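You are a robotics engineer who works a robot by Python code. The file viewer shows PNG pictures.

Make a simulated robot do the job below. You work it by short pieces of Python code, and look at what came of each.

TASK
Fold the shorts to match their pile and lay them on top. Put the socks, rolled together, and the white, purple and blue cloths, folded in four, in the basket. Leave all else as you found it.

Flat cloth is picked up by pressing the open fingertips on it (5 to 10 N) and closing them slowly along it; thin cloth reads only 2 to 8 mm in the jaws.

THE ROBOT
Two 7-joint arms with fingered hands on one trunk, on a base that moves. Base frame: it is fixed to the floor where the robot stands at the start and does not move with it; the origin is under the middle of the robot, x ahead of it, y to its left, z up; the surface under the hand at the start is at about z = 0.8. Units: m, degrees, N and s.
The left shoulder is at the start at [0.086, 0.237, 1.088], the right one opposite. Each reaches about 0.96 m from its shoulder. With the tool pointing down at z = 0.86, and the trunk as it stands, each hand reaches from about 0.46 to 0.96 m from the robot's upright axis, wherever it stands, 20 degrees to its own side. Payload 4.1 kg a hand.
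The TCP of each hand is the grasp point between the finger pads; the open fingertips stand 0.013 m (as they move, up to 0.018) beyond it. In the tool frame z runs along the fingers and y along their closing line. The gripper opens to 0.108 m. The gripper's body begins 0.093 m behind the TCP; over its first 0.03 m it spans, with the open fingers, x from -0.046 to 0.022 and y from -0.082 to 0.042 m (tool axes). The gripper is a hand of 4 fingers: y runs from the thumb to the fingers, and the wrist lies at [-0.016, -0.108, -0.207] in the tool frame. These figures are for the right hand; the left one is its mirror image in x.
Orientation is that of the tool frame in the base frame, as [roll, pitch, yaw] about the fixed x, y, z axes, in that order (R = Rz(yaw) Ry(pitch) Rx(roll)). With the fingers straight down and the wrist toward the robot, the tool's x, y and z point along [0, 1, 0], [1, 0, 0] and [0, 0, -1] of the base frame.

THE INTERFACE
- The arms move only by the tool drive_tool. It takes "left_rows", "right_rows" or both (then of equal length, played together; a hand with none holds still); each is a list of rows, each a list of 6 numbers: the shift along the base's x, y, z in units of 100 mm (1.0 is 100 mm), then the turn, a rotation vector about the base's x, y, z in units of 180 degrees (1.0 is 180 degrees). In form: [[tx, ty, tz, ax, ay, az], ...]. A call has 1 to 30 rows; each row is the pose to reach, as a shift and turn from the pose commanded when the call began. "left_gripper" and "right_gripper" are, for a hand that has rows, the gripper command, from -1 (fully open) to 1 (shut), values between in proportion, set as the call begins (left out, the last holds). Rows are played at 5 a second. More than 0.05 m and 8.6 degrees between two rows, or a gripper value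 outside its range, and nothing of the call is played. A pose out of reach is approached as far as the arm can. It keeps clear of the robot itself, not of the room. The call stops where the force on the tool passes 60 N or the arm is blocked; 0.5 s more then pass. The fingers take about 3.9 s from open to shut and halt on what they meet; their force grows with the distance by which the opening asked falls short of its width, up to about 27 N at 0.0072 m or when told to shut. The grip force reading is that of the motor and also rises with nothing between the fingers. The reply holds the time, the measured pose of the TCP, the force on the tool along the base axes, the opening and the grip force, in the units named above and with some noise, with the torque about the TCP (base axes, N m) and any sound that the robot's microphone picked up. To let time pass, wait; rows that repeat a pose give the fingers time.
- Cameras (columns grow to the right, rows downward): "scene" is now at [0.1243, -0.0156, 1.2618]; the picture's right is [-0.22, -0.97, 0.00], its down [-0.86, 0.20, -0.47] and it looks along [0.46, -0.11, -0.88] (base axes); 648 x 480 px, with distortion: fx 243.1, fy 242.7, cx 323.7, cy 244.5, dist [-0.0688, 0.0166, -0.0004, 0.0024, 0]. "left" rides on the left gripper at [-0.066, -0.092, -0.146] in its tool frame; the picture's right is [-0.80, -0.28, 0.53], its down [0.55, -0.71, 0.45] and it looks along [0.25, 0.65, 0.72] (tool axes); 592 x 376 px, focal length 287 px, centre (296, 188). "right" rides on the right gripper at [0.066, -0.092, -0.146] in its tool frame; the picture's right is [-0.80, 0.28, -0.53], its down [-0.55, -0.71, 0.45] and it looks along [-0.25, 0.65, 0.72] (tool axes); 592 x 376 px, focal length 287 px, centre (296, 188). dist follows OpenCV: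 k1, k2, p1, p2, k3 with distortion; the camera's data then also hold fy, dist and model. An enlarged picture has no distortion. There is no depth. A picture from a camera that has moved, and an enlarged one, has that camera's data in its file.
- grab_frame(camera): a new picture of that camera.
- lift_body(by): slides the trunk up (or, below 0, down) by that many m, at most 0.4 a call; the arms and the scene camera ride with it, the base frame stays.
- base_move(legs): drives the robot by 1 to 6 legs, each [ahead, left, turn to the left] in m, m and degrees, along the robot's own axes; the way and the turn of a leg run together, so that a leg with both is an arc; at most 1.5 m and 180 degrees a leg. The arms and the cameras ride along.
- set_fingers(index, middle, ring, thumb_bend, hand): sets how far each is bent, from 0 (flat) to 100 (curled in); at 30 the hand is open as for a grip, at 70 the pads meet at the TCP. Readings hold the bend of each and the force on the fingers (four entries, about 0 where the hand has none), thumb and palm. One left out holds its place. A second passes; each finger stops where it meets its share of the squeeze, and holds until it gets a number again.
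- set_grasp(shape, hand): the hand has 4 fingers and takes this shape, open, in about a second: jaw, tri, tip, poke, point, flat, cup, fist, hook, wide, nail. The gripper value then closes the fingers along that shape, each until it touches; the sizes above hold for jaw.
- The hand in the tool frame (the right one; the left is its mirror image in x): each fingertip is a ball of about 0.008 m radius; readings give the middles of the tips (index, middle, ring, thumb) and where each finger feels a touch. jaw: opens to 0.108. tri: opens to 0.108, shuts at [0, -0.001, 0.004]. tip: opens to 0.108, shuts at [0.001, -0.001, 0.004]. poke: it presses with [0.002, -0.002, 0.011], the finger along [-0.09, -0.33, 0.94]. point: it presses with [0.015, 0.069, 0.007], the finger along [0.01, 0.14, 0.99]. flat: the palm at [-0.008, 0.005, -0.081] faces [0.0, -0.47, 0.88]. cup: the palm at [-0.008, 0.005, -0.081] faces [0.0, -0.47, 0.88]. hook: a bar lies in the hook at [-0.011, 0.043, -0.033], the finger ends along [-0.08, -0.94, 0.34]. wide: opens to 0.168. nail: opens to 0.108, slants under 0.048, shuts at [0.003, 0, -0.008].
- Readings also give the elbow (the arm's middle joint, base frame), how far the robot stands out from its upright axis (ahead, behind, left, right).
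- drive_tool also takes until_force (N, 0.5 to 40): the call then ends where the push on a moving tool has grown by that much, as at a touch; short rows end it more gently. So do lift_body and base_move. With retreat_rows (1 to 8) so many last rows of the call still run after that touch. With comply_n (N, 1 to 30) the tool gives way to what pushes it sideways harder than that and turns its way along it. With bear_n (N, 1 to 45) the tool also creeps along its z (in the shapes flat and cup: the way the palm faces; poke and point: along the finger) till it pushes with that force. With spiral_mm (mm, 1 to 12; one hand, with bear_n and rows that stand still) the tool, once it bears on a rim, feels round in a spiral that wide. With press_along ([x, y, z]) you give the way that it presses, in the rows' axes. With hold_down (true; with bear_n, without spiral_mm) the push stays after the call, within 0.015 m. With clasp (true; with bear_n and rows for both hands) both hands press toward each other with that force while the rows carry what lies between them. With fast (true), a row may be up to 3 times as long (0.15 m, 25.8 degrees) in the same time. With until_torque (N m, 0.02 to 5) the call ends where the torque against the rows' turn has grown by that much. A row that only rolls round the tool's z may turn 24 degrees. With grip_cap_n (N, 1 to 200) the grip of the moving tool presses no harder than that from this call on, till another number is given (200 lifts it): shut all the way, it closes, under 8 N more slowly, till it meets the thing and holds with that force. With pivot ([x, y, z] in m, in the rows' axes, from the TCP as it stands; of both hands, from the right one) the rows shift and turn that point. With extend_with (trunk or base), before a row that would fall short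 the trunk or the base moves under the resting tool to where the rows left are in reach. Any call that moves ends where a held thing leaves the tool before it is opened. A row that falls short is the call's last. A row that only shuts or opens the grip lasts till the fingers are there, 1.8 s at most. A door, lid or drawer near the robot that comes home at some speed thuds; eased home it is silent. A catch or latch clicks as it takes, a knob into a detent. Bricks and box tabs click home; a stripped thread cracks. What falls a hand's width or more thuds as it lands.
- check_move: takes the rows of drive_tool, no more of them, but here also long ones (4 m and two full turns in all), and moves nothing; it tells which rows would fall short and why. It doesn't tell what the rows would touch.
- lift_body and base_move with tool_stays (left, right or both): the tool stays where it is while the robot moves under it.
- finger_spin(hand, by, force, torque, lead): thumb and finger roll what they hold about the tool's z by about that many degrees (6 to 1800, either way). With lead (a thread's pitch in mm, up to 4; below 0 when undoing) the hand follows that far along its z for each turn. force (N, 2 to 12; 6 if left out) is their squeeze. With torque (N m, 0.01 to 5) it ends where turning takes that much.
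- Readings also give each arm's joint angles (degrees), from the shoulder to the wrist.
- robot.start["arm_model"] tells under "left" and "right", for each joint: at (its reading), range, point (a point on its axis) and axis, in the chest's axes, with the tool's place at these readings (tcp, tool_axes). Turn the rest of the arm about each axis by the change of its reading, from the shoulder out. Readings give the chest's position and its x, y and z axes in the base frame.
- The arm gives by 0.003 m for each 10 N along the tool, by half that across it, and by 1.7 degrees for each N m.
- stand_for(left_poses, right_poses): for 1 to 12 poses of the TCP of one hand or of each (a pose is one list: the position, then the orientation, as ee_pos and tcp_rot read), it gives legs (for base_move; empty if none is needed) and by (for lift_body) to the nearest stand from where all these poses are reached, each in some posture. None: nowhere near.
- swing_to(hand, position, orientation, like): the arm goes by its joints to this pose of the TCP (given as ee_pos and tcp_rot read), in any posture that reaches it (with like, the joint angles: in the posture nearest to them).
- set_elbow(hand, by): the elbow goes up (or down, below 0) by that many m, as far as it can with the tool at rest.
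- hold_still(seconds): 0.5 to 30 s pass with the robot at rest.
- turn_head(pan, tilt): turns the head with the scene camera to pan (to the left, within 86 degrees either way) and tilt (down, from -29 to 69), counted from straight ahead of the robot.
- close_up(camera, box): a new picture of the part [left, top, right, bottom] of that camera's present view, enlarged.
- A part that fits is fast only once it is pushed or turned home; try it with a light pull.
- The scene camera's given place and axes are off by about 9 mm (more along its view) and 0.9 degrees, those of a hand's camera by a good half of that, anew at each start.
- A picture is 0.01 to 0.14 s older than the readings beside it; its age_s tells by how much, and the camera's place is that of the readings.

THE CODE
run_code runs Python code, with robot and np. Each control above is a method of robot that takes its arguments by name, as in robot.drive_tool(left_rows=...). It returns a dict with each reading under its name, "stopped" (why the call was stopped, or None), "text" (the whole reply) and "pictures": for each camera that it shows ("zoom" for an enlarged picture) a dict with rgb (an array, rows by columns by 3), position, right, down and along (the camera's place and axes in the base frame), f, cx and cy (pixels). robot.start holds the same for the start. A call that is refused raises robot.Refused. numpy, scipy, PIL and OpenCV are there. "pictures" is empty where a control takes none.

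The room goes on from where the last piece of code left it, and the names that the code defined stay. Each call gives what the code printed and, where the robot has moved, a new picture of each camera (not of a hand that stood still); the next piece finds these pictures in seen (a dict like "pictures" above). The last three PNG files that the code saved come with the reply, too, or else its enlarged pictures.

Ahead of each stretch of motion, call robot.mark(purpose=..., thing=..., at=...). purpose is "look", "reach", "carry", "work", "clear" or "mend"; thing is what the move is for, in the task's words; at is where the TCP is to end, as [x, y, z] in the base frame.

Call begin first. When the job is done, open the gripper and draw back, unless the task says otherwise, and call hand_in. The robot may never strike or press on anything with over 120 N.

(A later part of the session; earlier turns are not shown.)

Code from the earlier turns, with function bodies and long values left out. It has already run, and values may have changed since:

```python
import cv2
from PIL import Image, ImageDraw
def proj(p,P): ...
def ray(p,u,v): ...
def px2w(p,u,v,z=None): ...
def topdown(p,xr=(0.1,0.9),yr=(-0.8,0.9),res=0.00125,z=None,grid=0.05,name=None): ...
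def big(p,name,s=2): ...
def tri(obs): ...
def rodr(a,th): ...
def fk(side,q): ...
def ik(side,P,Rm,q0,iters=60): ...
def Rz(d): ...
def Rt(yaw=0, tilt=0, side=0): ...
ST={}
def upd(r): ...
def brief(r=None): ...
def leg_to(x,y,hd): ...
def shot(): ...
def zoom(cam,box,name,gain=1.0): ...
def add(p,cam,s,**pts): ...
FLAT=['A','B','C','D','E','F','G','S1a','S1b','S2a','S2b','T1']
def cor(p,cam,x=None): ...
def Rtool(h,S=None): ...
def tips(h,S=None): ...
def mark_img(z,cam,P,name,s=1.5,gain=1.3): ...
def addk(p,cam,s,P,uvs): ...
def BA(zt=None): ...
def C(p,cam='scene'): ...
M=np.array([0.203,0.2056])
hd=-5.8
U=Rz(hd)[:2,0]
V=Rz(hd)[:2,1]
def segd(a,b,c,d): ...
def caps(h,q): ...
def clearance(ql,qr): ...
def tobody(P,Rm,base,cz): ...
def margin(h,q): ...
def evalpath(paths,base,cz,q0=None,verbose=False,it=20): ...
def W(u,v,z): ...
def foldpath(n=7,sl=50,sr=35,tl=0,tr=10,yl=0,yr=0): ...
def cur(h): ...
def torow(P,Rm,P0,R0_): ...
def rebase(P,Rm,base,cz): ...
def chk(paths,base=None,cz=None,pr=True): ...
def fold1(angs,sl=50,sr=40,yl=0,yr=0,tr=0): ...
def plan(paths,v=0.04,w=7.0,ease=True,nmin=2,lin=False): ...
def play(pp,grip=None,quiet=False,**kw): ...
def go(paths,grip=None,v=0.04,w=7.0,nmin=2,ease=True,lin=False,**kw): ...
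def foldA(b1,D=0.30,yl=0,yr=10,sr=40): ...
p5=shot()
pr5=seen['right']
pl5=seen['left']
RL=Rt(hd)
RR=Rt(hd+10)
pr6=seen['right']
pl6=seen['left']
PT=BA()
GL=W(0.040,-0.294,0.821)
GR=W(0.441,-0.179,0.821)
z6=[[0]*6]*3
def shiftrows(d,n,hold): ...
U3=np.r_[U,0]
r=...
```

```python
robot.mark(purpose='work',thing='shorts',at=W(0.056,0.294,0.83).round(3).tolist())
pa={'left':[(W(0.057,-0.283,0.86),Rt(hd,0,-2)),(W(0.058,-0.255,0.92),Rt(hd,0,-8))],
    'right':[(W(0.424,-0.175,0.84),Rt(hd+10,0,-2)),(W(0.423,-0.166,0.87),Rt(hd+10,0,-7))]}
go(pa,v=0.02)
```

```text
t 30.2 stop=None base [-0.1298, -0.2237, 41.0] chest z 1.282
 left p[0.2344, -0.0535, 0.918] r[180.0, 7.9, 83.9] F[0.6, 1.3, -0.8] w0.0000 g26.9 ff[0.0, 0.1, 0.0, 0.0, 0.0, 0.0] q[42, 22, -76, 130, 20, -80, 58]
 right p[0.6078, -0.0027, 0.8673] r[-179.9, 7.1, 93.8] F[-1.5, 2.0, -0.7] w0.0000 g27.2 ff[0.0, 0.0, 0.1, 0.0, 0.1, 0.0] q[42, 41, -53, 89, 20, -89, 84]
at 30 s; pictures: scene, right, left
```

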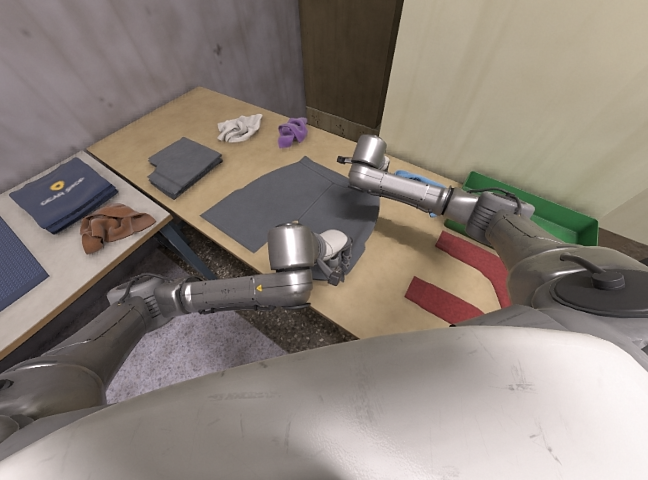

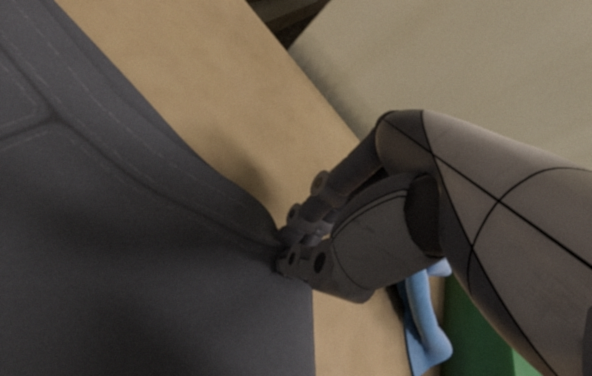

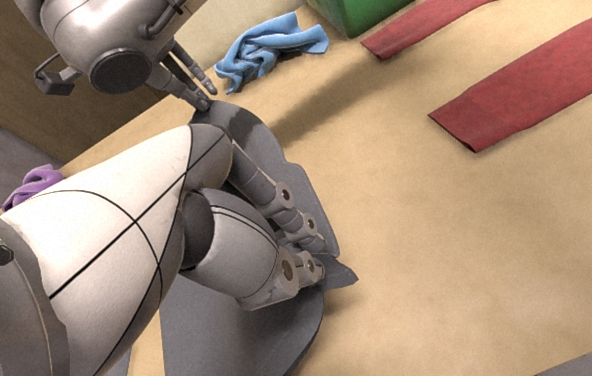

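```python
zoom('scene',[260,150,420,310],'z1.png',1.6); zoom('left',[150,70,400,376],'z2.png',1.3);
```

```text
at 31 s; pictures: z1.png, z2.png
```

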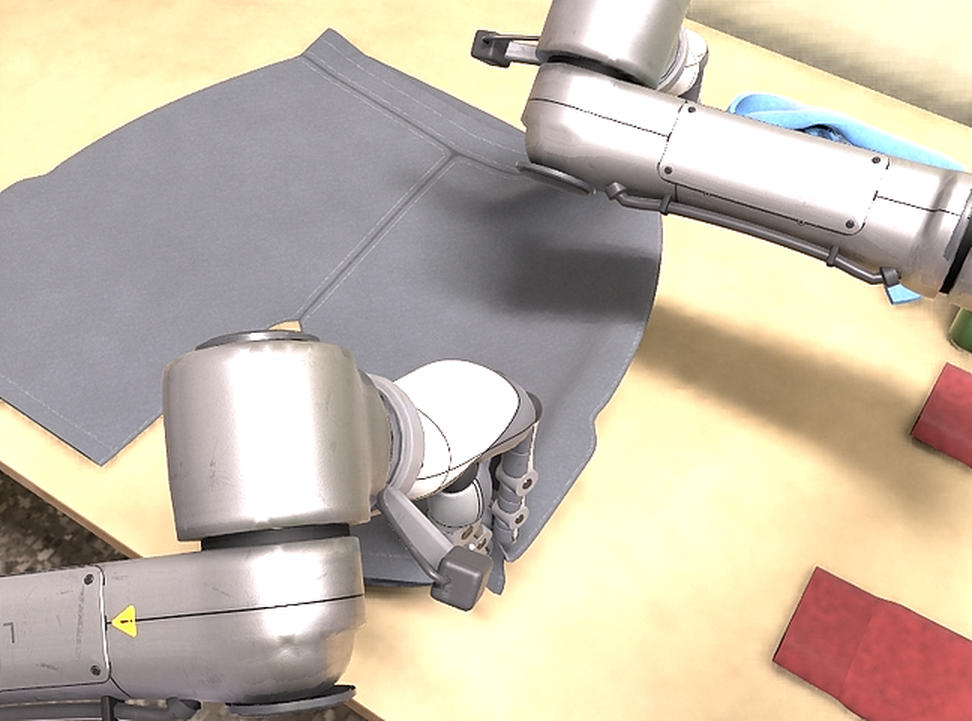

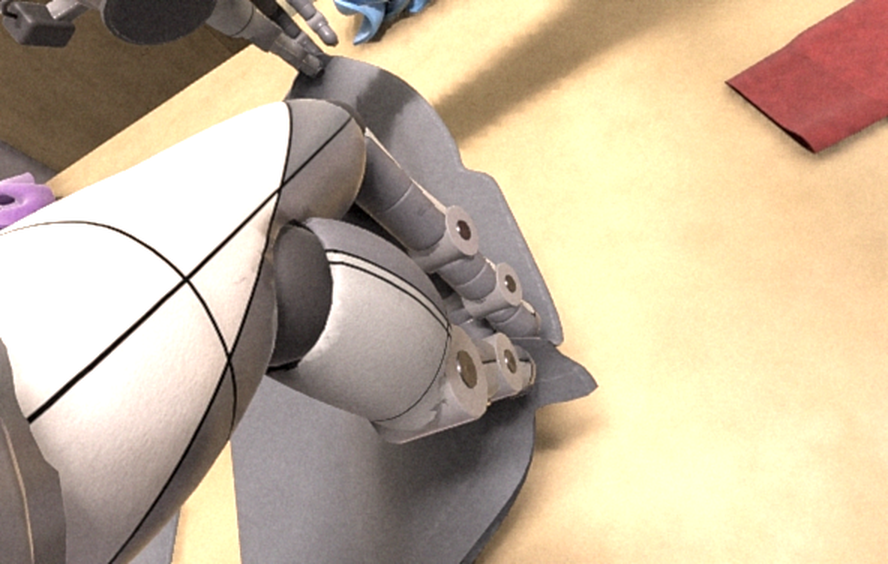

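```python
pa={'left':[(W(0.058,-0.205,0.98),Rt(hd,0,-18)),(W(0.058,-0.15,1.015),Rt(hd,0,-30))],
    'right':[(W(0.423,-0.156,0.89),Rt(hd+10,0,-15)),(W(0.423,-0.145,0.908),Rt(hd+10,0,-25))]}
go(pa,v=0.028,quiet=True)
b=ST['robot x, y, heading']
brief(robot.base_move(legs=[leg_to(b[0]+0.29*V[0],b[1]+0.29*V[1],b[2])]))
def uv(P): return np.round([(np.array(P)[:2]-M)@U,(np.array(P)[:2]-M)@V,P[2]],4)
print(uv(ST['left_ee_pos']),uv(ST['right_ee_pos']))
zoom('scene',[240,150,460,350],'z1.png',1.6);
```

```text
t 36.0 stop=None base [-0.1058, 0.0591, 41.6] chest z 1.282
 left p[0.2715, 0.339, 1.0142] r[-179.7, 29.8, 85.1] F[0.3, -1.3, -2.5] w0.0000 g27.0 ff[0.1, 0.0, 0.0, 0.0, 0.0, 0.0] q[45, 39, -53, 130, 60, -63, 50]
 right p[0.6357, 0.3089, 0.9076] r[-179.9, 25.0, 94.5] F[-1.4, 0.9, 1.8] w0.0000 g27.4 ff[0.0, 0.0, 0.1, 0.0, 0.0, 0.1] q[53, 35, -61, 78, 24, -102, 76]
[0.0547 0.1396 1.0142] [0.42   0.1465 0.9076]
at 36 s; pictures: scene, right, left, z1.png
```

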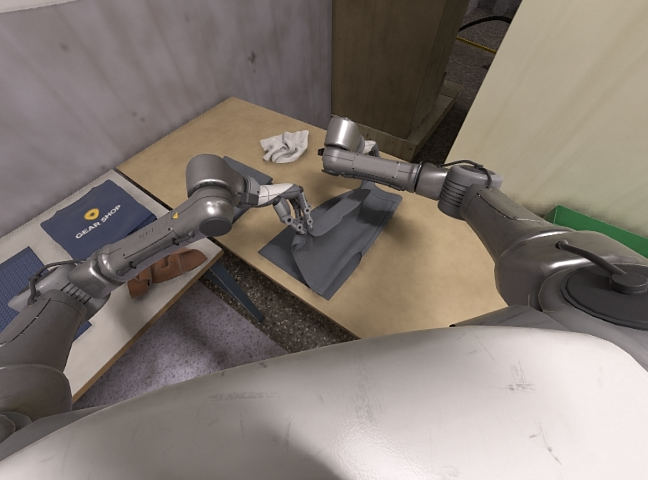

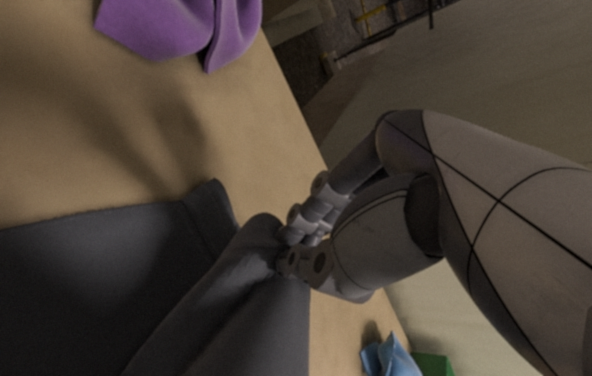

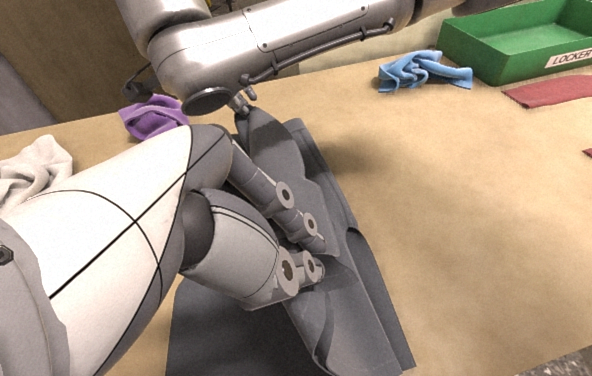

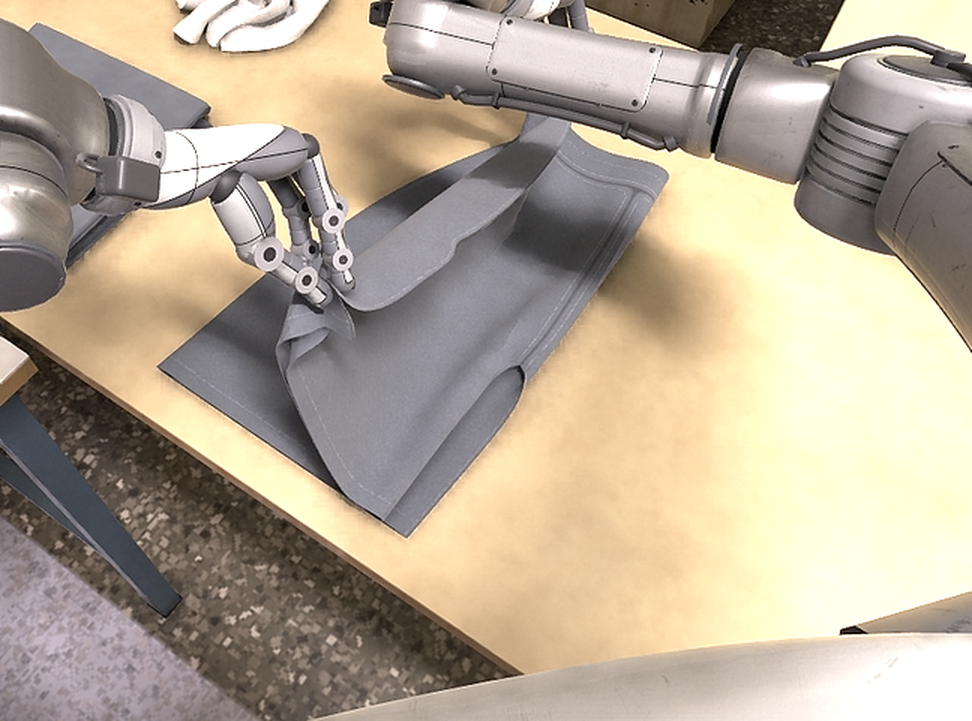

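```python
def uvmap(p,cam,ur,vr,res=0.0006,z=None,name=None,gain=1.5,grid=0.05,M_=None,hd_=None,marks=()):
    M_=M if M_ is None else np.array(M_); hd_=hd if hd_ is None else hd_
    q=dict(cor(p,cam)); Rb=Rz(-hd_)
    q['position']=Rb@(q['position']-np.r_[M_,0])
    for k in('right','down','along'): q[k]=Rb@q[k]
    q['rgb']=np.clip(p['rgb']*float(gain),0,255).astype(np.uint8)
    im=topdown(q,xr=ur,yr=vr,res=res,z=z,grid=grid)
    for m in marks: cv2.circle(im,(int((vr[1]-m[1])/res),int((ur[1]-m[0])/res)),5,(255,0,0),2)
    if name: Image.fromarray(im).save(name)
    return im
z=zoom('scene',[240,150,460,350],None)
uvmap(z,'scene',(-0.06,0.55),(-0.1,0.4),name='m1.png');
uvmap(seen['left'],'left',(-0.06,0.55),(-0.1,0.4),name='m2.png');
```

```text
at 36 s; pictures: m1.png, m2.png
```

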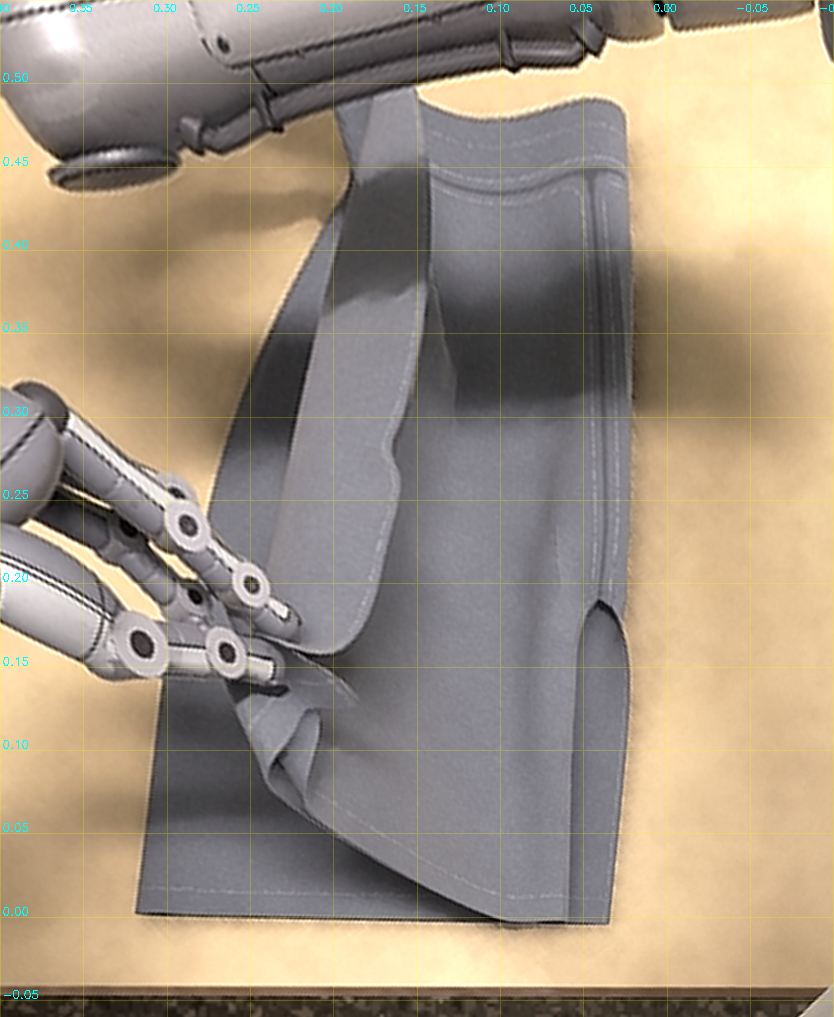

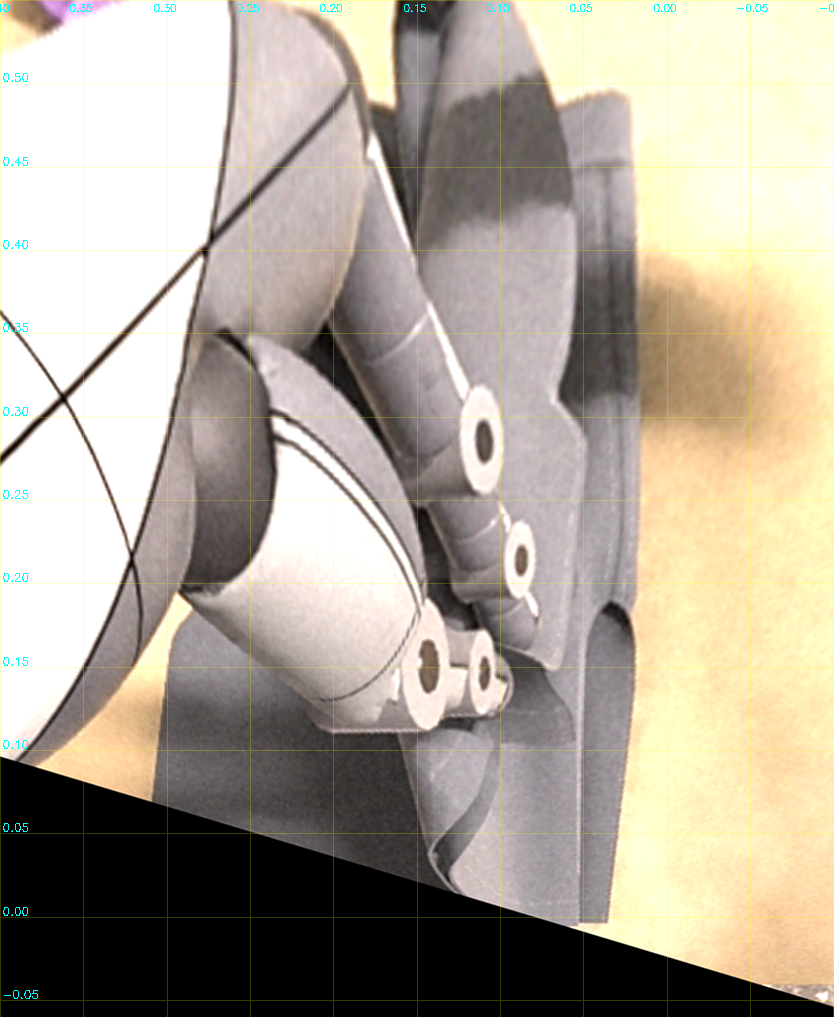

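```python
for sr,yr in((45,10),(55,10),(55,0),(60,20),(55,-10)):
    pa={'left':[(W(0.058,0.08,1.05),Rt(hd,0,-35)),(W(0.058,0.02,1.06),Rt(hd,0,-40)),(W(0.058,0.11,1.0),Rt(hd,0,-55)),(W(0.058,0.2,0.92),Rt(hd,0,-68)),(W(0.058,0.27,0.84),Rt(hd,0,-75))],
    'right':[(W(0.423,0.07,0.945),Rt(hd+10,0,-27)),(W(0.423,-0.01,0.955),Rt(hd+10,0,-30)),(W(0.423,0.06,0.925),Rt(hd+yr,0,-40)),(W(0.423,0.115,0.88),Rt(hd+yr,0,-sr+5)),(W(0.423,0.155,0.84),Rt(hd+yr,0,-sr))]}
    print(sr,yr); chk(pa)
evalpath(pa,ST['robot x, y, heading'],1.282,verbose=True)
```

```text
45 10
every row is in reach
55 10
right hand would fall short: row 5 (row 5: the arm is stretched; short by 0.007 m and 1.0 degrees; the last pose is in reach with the trunk moved by -0.05 m; with extend_with the robot looks for a place from which the rows are in reach)
55 0
right hand would fall short: row 5 (row 5: the arm is stretched; short by 0.033 m and 3.0 degrees; the last pose is in reach with the trunk moved by -0.1 m; with extend_with the robot looks for a place from which the rows are in reach)
60 20
every row is in reach
55 -10
right hand would fall short: row 5 (row 5: the arm is stretched; short by 0.057 m and 5.0 degrees; the last pose is in reach with the trunk moved by -0.2 m; with extend_with the robot looks for a place from which the rows are in reach)
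0  l e0.000 [ 50  37 -57 133  60 -60  60] elb z1.11 r e0.000 [ 70  53 -91  97  47 -96  94] elb z1.25 cl 0.13
1  l e0.000 [ 49  32 -60 135  54 -60  68] elb z1.09 r e0.000 [ 72  63 -97 109  48 -95  98] elb z1.28 cl 0.13
2  l e0.000 [ 43  42 -56 121  85 -42  39] elb z1.09 r e0.000 [  79   40 -107   76   72 -100  100] elb z1.26 cl 0.19
3  l e0.000 [ 34  33 -40  92 112 -59   5] elb z1.03 r e0.004 [  72    8 -122   18   83  -95   70] elb z1.14 cl 0.15
4  l e0.000 [ 37  21 -27  55 114 -80 -15] elb z1.01 r e0.070 [  71    5 -127   18   88  -97   70] elb z1.13 cl 0.19
at 36 s; pictures: scene
```

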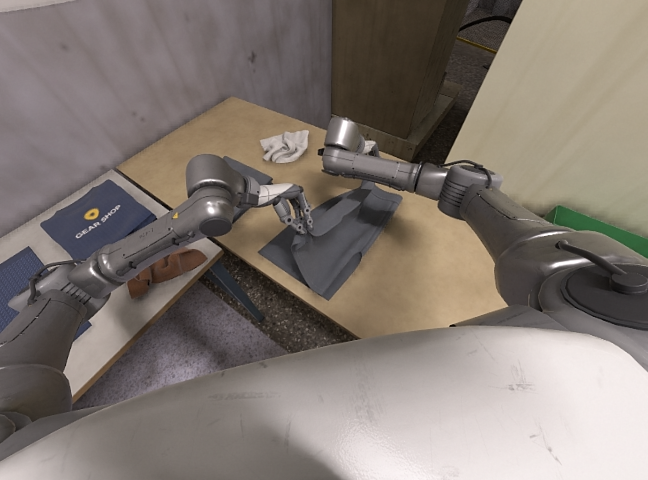

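```python
robot.mark(purpose='mend',thing='shorts',at=W(0.058,0.02,1.06).round(3).tolist())
pa={'left':[(W(0.058,0.08,1.045),Rt(hd,0,-35)),(W(0.058,0.015,1.055),Rt(hd,0,-40))],
    'right':[(W(0.423,0.07,0.942),Rt(hd+12,0,-29)),(W(0.423,-0.01,0.952),Rt(hd+14,0,-33))]}
go(pa,v=0.022)
z=zoom('scene',[240,150,460,350],'z1.png',1.6)
uvmap(z,'scene',(-0.06,0.55),(-0.1,0.4),name='m1.png');
uvmap(robot.grab_frame(camera='left')['pictures']['left'],'left',(-0.06,0.55),(-0.1,0.4),name='m2.png');
```

```text
t 39.4 stop=None base [-0.1058, 0.059, 41.6] chest z 1.282
 left p[0.2626, 0.2147, 1.055] r[179.9, 40.1, 84.0] F[0.7, -0.9, -3.2] w0.0000 g26.5 ff[0.0, 0.1, 0.0, 0.0, 0.1, 0.0] q[44, 27, -56, 136, 52, -67, 66]
 right p[0.623, 0.1533, 0.9517] r[-179.9, 33.1, 98.3] F[-0.4, 1.9, 0.8] w0.0000 g27.6 ff[0.1, 0.1, 0.0, 0.0, 0.0, 0.0] q[43, 54, -57, 106, 24, -112, 72]
at 40 s; pictures: scene, right, left, z1.png, m1.png, m2.png
```

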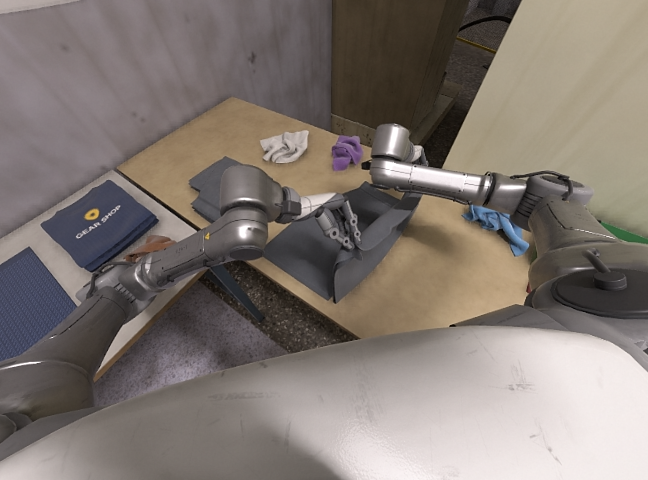

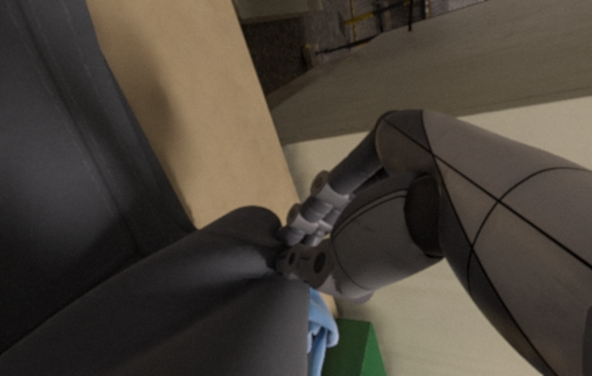

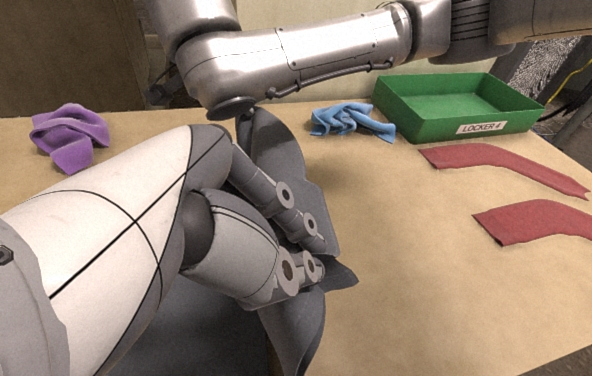

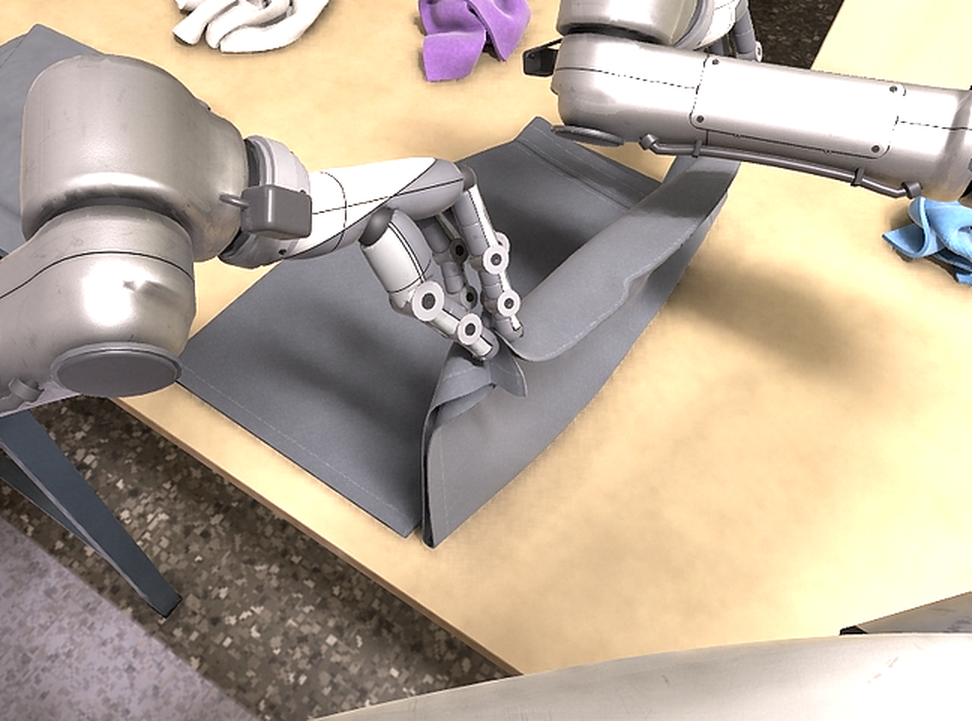

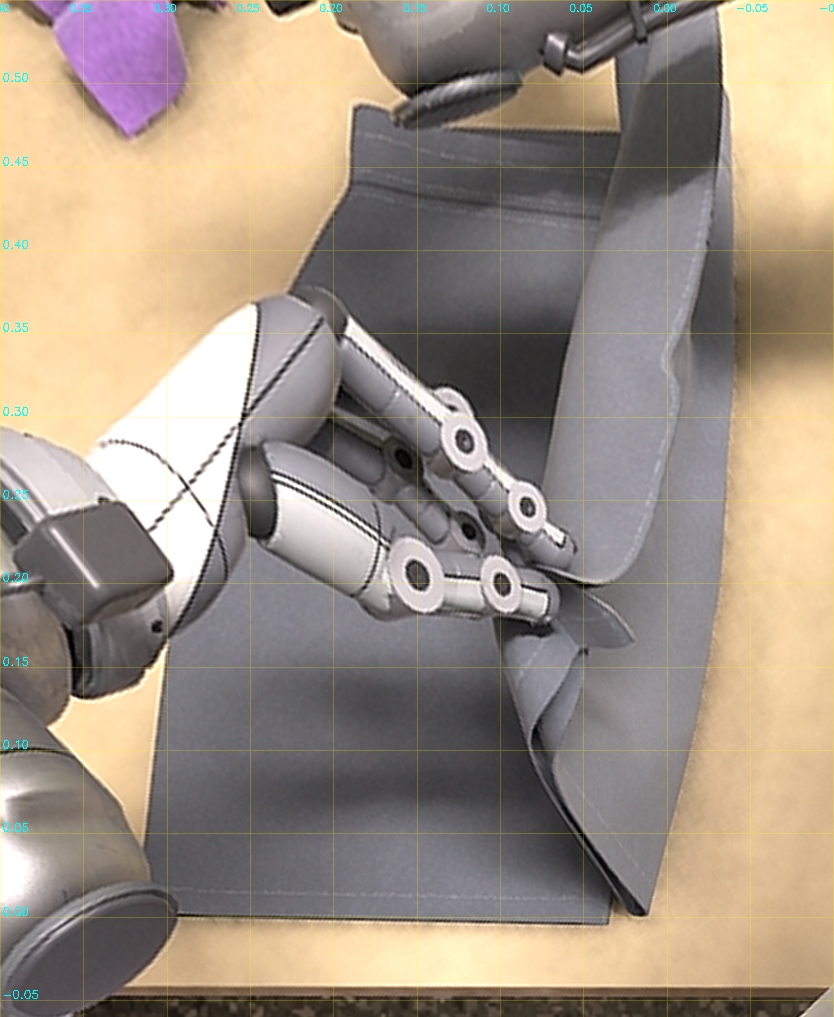

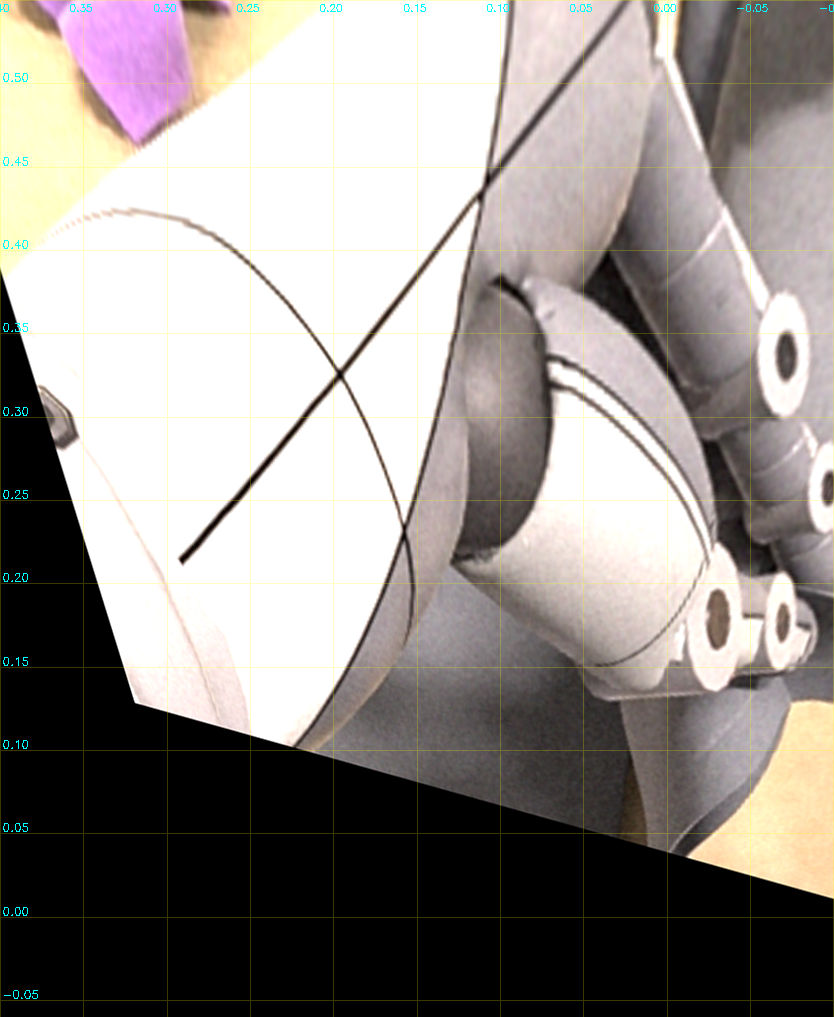

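```python
robot.mark(purpose='work',thing='shorts',at=W(0.058,0.268,0.84).round(3).tolist())
pa={'left':[(W(0.058,0.07,1.04),Rt(hd,0,-45)),(W(0.058,0.12,1.003),Rt(hd,0,-50)),(W(0.058,0.19,0.94),Rt(hd,0,-57)),(W(0.058,0.245,0.875),Rt(hd,0,-62))],
    'right':[(W(0.423,0.035,0.943),Rt(hd+15,0,-36)),(W(0.423,0.07,0.927),Rt(hd+16,0,-41)),(W(0.423,0.105,0.897),Rt(hd+17,0,-49)),(W(0.423,0.135,0.862),Rt(hd+18,0,-56))]}
pp=plan(pa,v=0.024,w=5)
if 'every' in chk(pp):
    play(pp)
    z=zoom('scene',[240,150,460,350],'z1.png',1.6)
    uvmap(z,'scene',(-0.06,0.55),(-0.1,0.4),name='m1.png');
```

```text
every row is in reach
t 44.2 stop=None base [-0.1058, 0.059, 41.6] chest z 1.282
 left p[0.2858, 0.4444, 0.8749] r[-179.6, 61.7, 84.6] F[1.1, -3.8, -0.3] w0.0000 g27.1 ff[0.0, 0.1, 0.0, 0.0, 0.0, 0.0] q[35, 32, -40, 84, 109, -62, -2]
 right p[0.6368, 0.2973, 0.8616] r[179.8, 55.6, 102.4] F[-2.1, 1.2, 0.3] w0.0000 g27.0 ff[0.0, 0.1, 0.1, 0.1, 0.0, 0.0] q[58, 22, -80, 53, 21, -103, 61]
at 44 s; pictures: scene, right, left, z1.png, m1.png
```

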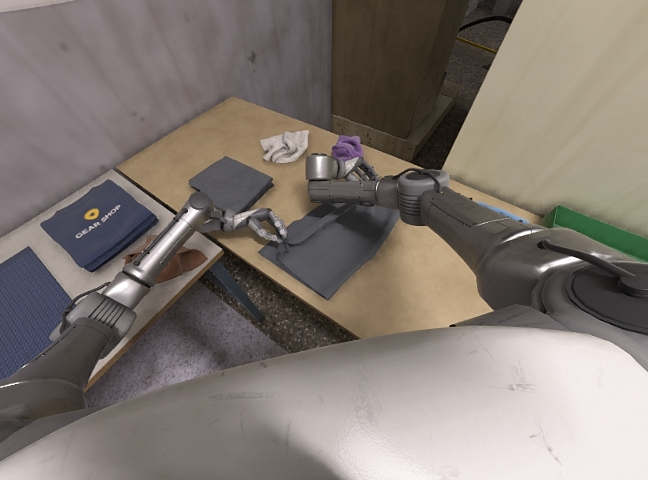

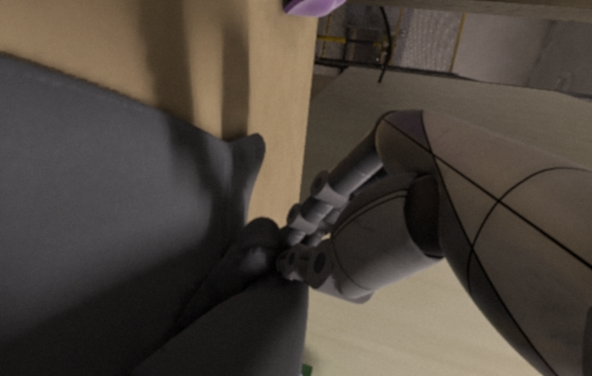

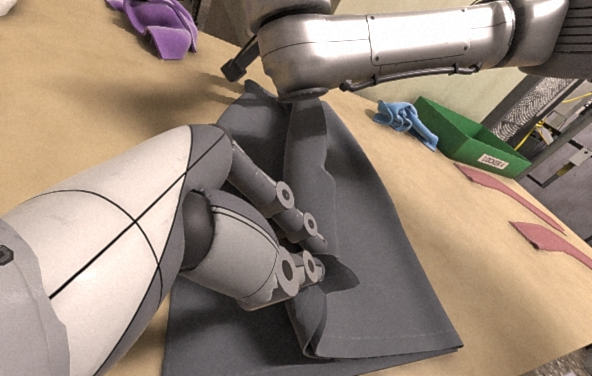

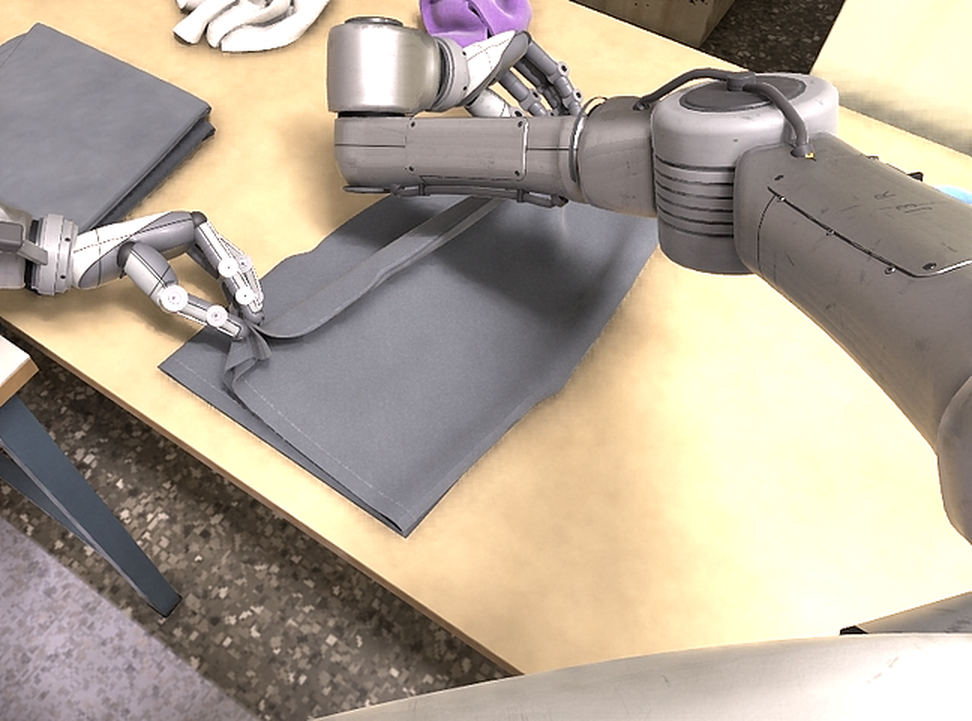

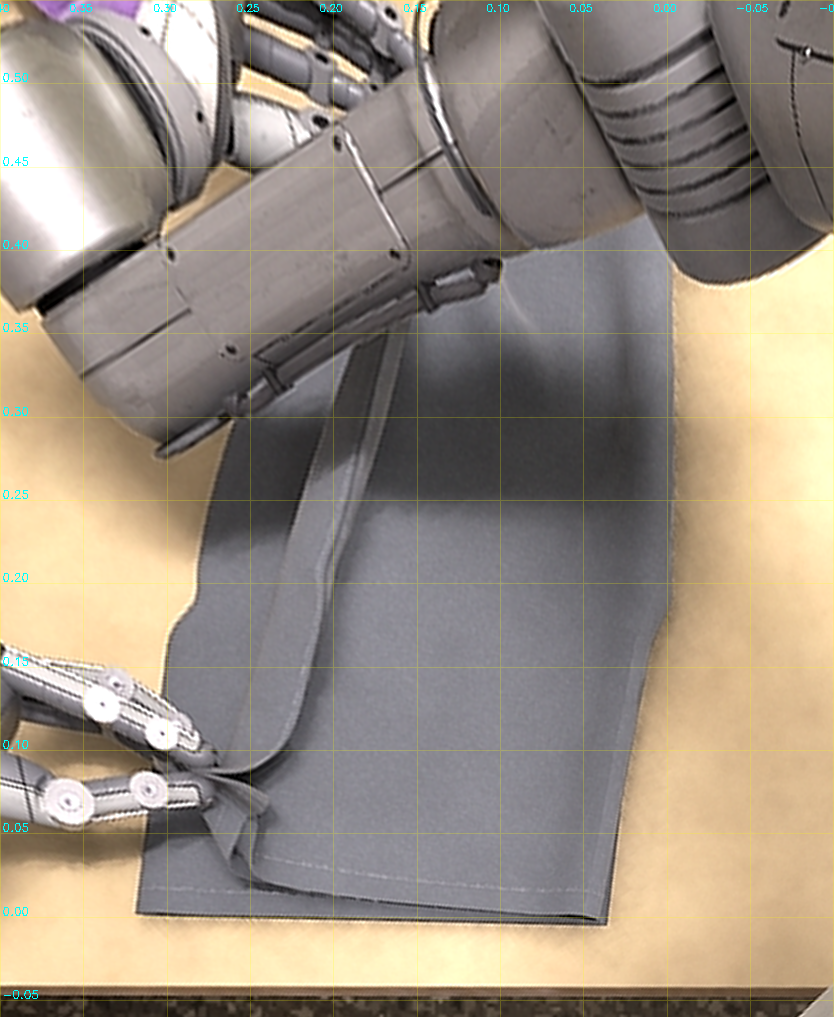

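```python
pa={'left':[(W(0.056,0.264,0.848),Rt(hd,0,-62))],'right':[(W(0.424,0.146,0.846),Rt(hd+19,0,-57))]}
go(pa,v=0.015,quiet=True)
robot.mark(purpose='clear',thing='shorts',at=W(0.05,0.37,0.9).round(3).tolist())
pa={'left':[(W(0.053,0.272,0.846),Rt(hd,0,-61))],'right':[(W(0.427,0.152,0.845),Rt(hd+20,0,-55))]}
go(pa,grip={'left':0.04,'right':0.04},nmin=6,ease=False,quiet=True)
pa={'left':[(W(0.05,0.32,0.855),Rt(hd,0,-52)),(W(0.05,0.37,0.91),Rt(hd,0,-30))],'right':[(W(0.43,0.195,0.855),Rt(hd+25,0,-42)),(W(0.42,0.235,0.92),Rt(hd+30,0,-20))]}
pp=plan(pa,v=0.022,w=5)
if 'every' in chk(pp): play(pp)
z=zoom('scene',[240,150,460,350],'z1.png',1.6)
uvmap(z,'scene',(-0.06,0.55),(-0.1,0.4),name='m1.png');
```

```text
every row is in reach
t 50.9 stop=None base [-0.1058, 0.059, 41.6] chest z 1.282
 left p[0.2908, 0.5686, 0.9097] r[-180.0, 29.7, 84.2] F[1.0, 0.0, -1.9] w0.0411 g0.0 ff[0.0, 0.1, 0.0, 0.0, 0.1, 0.0] q[43, 43, -44, 92, 90, -59, 1]
 right p[0.6444, 0.3962, 0.9209] r[179.9, 20.3, 114.3] F[0.6, 0.7, -0.3] w0.0401 g0.2 ff[0.0, 0.0, 0.1, 0.1, 0.0, 0.0] q[58, 33, -65, 74, 26, -85, 65]
at 51 s; pictures: scene, right, left, z1.png, m1.png
```

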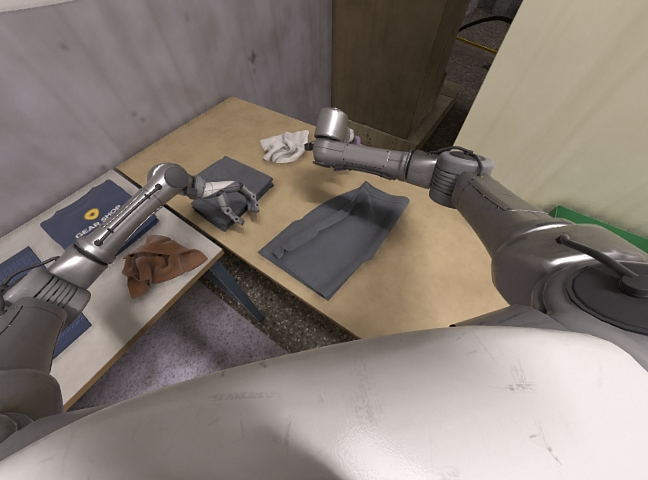

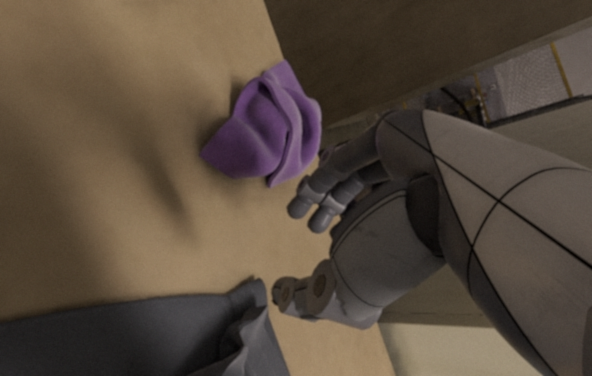

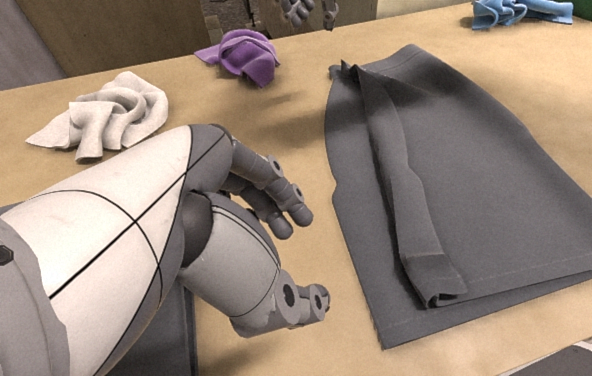

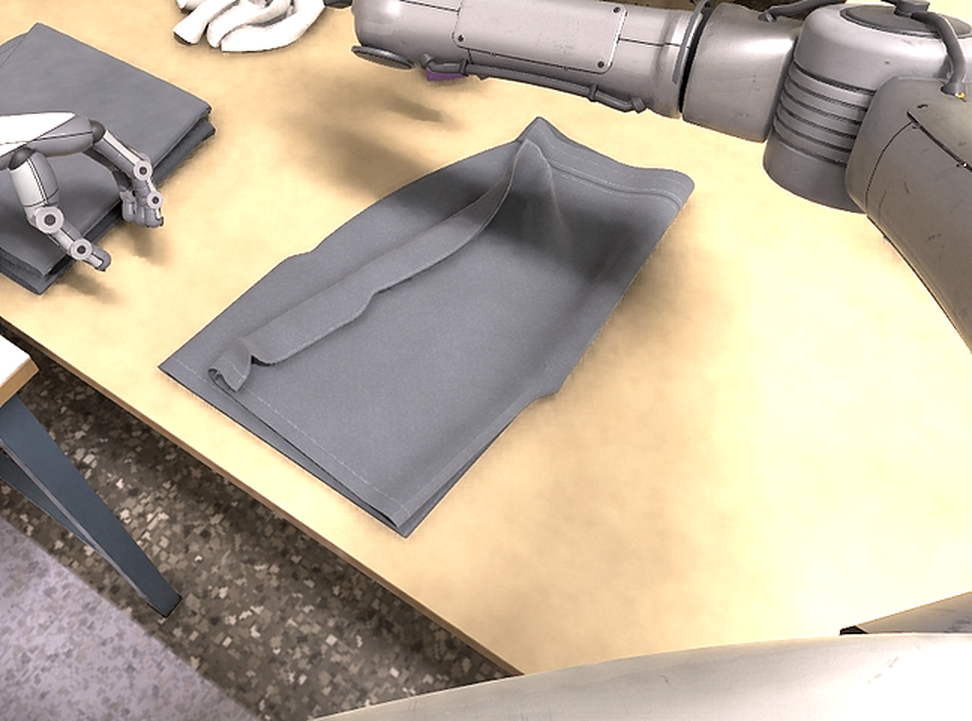

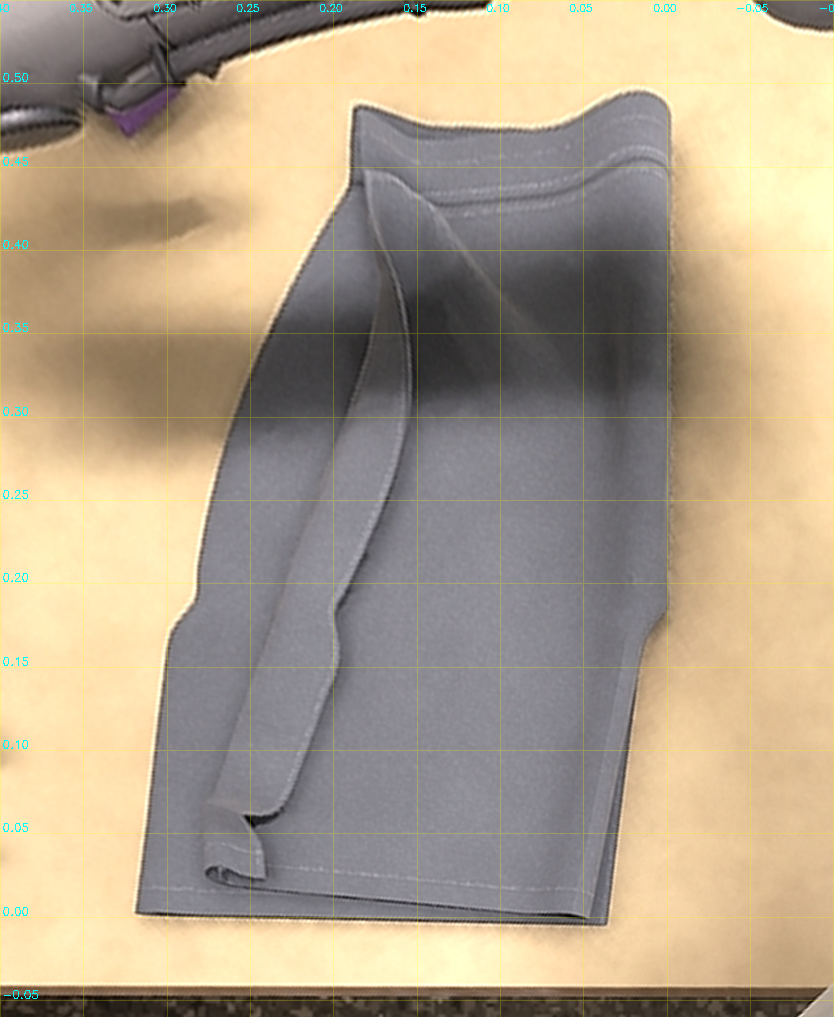

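```python
zs=zoom('scene',[255,170,400,285],'z1.png',1.7)
zl=zoom('left',[310,40,500,330],'z2.png',1.7)
zl2=zoom('left',[370,220,490,320],'z3.png',1.9)
```

```text
at 51 s; pictures: z1.png, z2.png, z3.png
```

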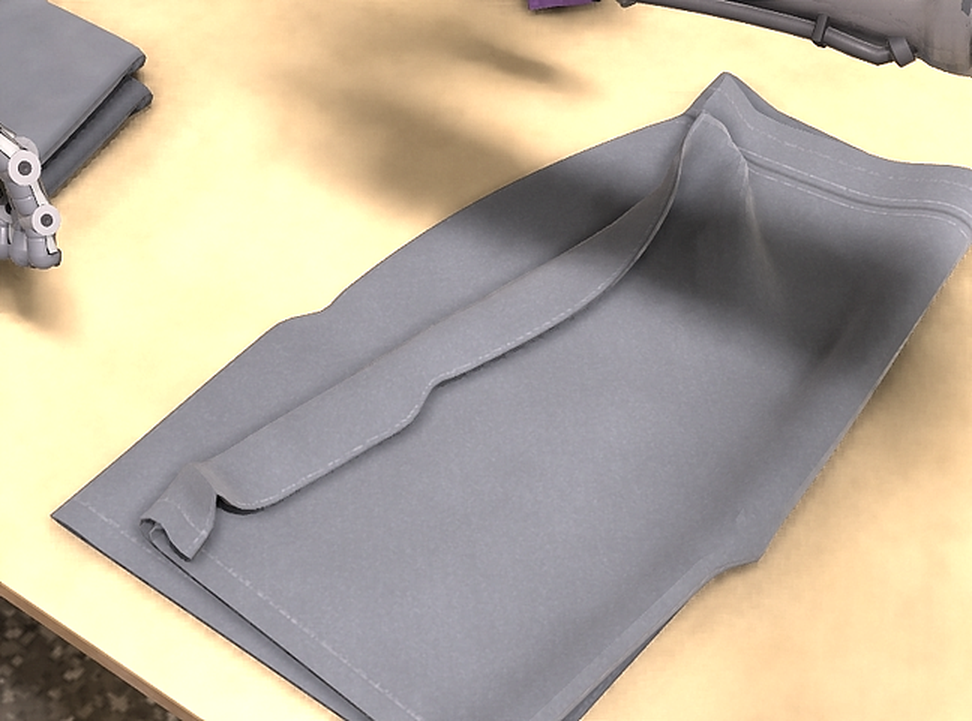

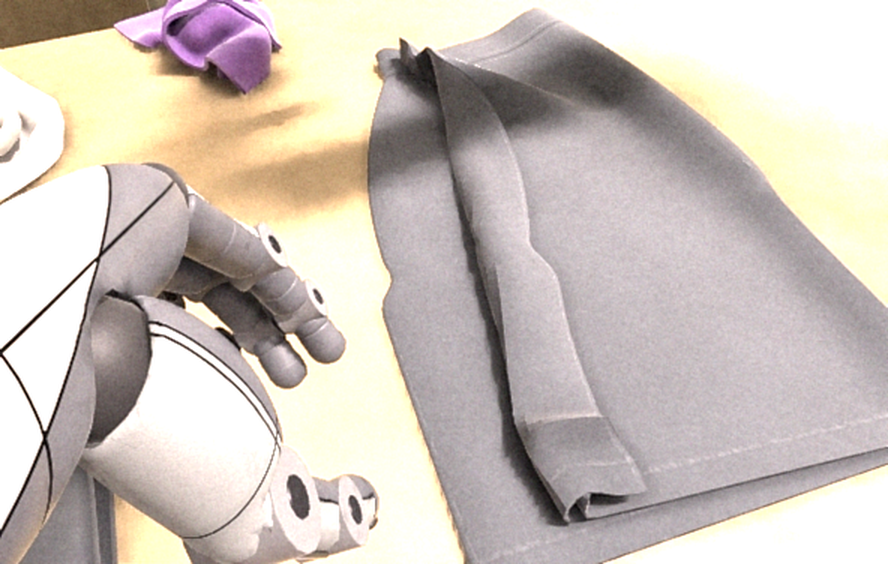

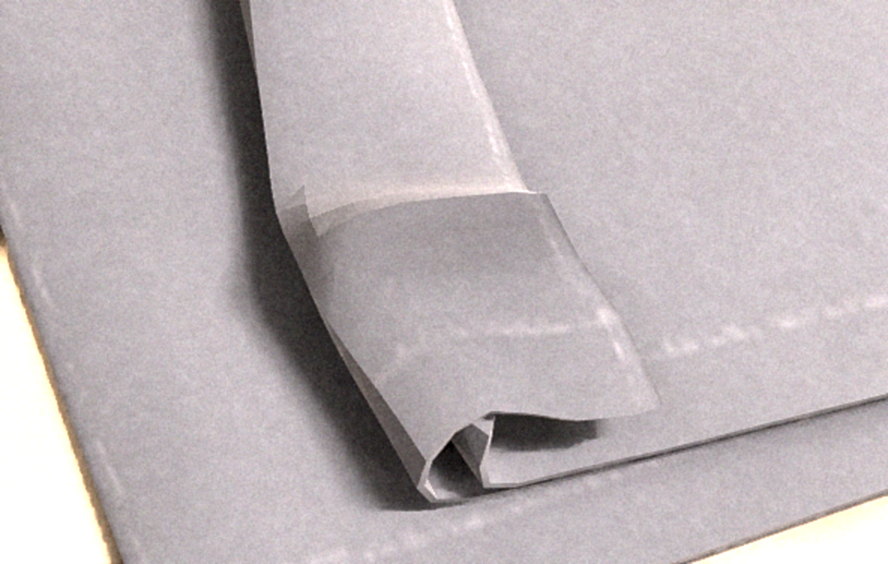

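```python
def tri2(*obs,s=1.5):
    X,e=tri([(cor(p,c),(u+0.5)/s-0.5,(v+0.5)/s-0.5) for p,c,u,v in obs]); return X,np.round(np.abs(e).max(),1)
for n,a,b in(('notch',(437,382),(531,247)),('corner',(193,559),(647,493)),('peak',(705,111),(429,49)),('wcorner',(724,74),(402,38)),('D',(51,515),(470,572)),('notchL',(324,311),(391,277)),('kink',(218,496),(601,417))):
    X,e=tri2((zs,'scene',*a),(zl,'left',*b)); print(n,uv(X),e)
```

```text
notch [0.1774 0.194  0.8152] 2.1
corner [0.0183 0.2326 0.818 ] 1.8
peak [0.4095 0.1625 0.8416] 3.6
wcorner [0.4491 0.171  0.8362] 2.7
D [0.009  0.3198 0.8022] 9.4
notchL [0.1928 0.2836 0.8015] 0.6
kink [0.05   0.2382 0.833 ] 0.6
at 51 s; pictures: none, as the robot has not moved
```

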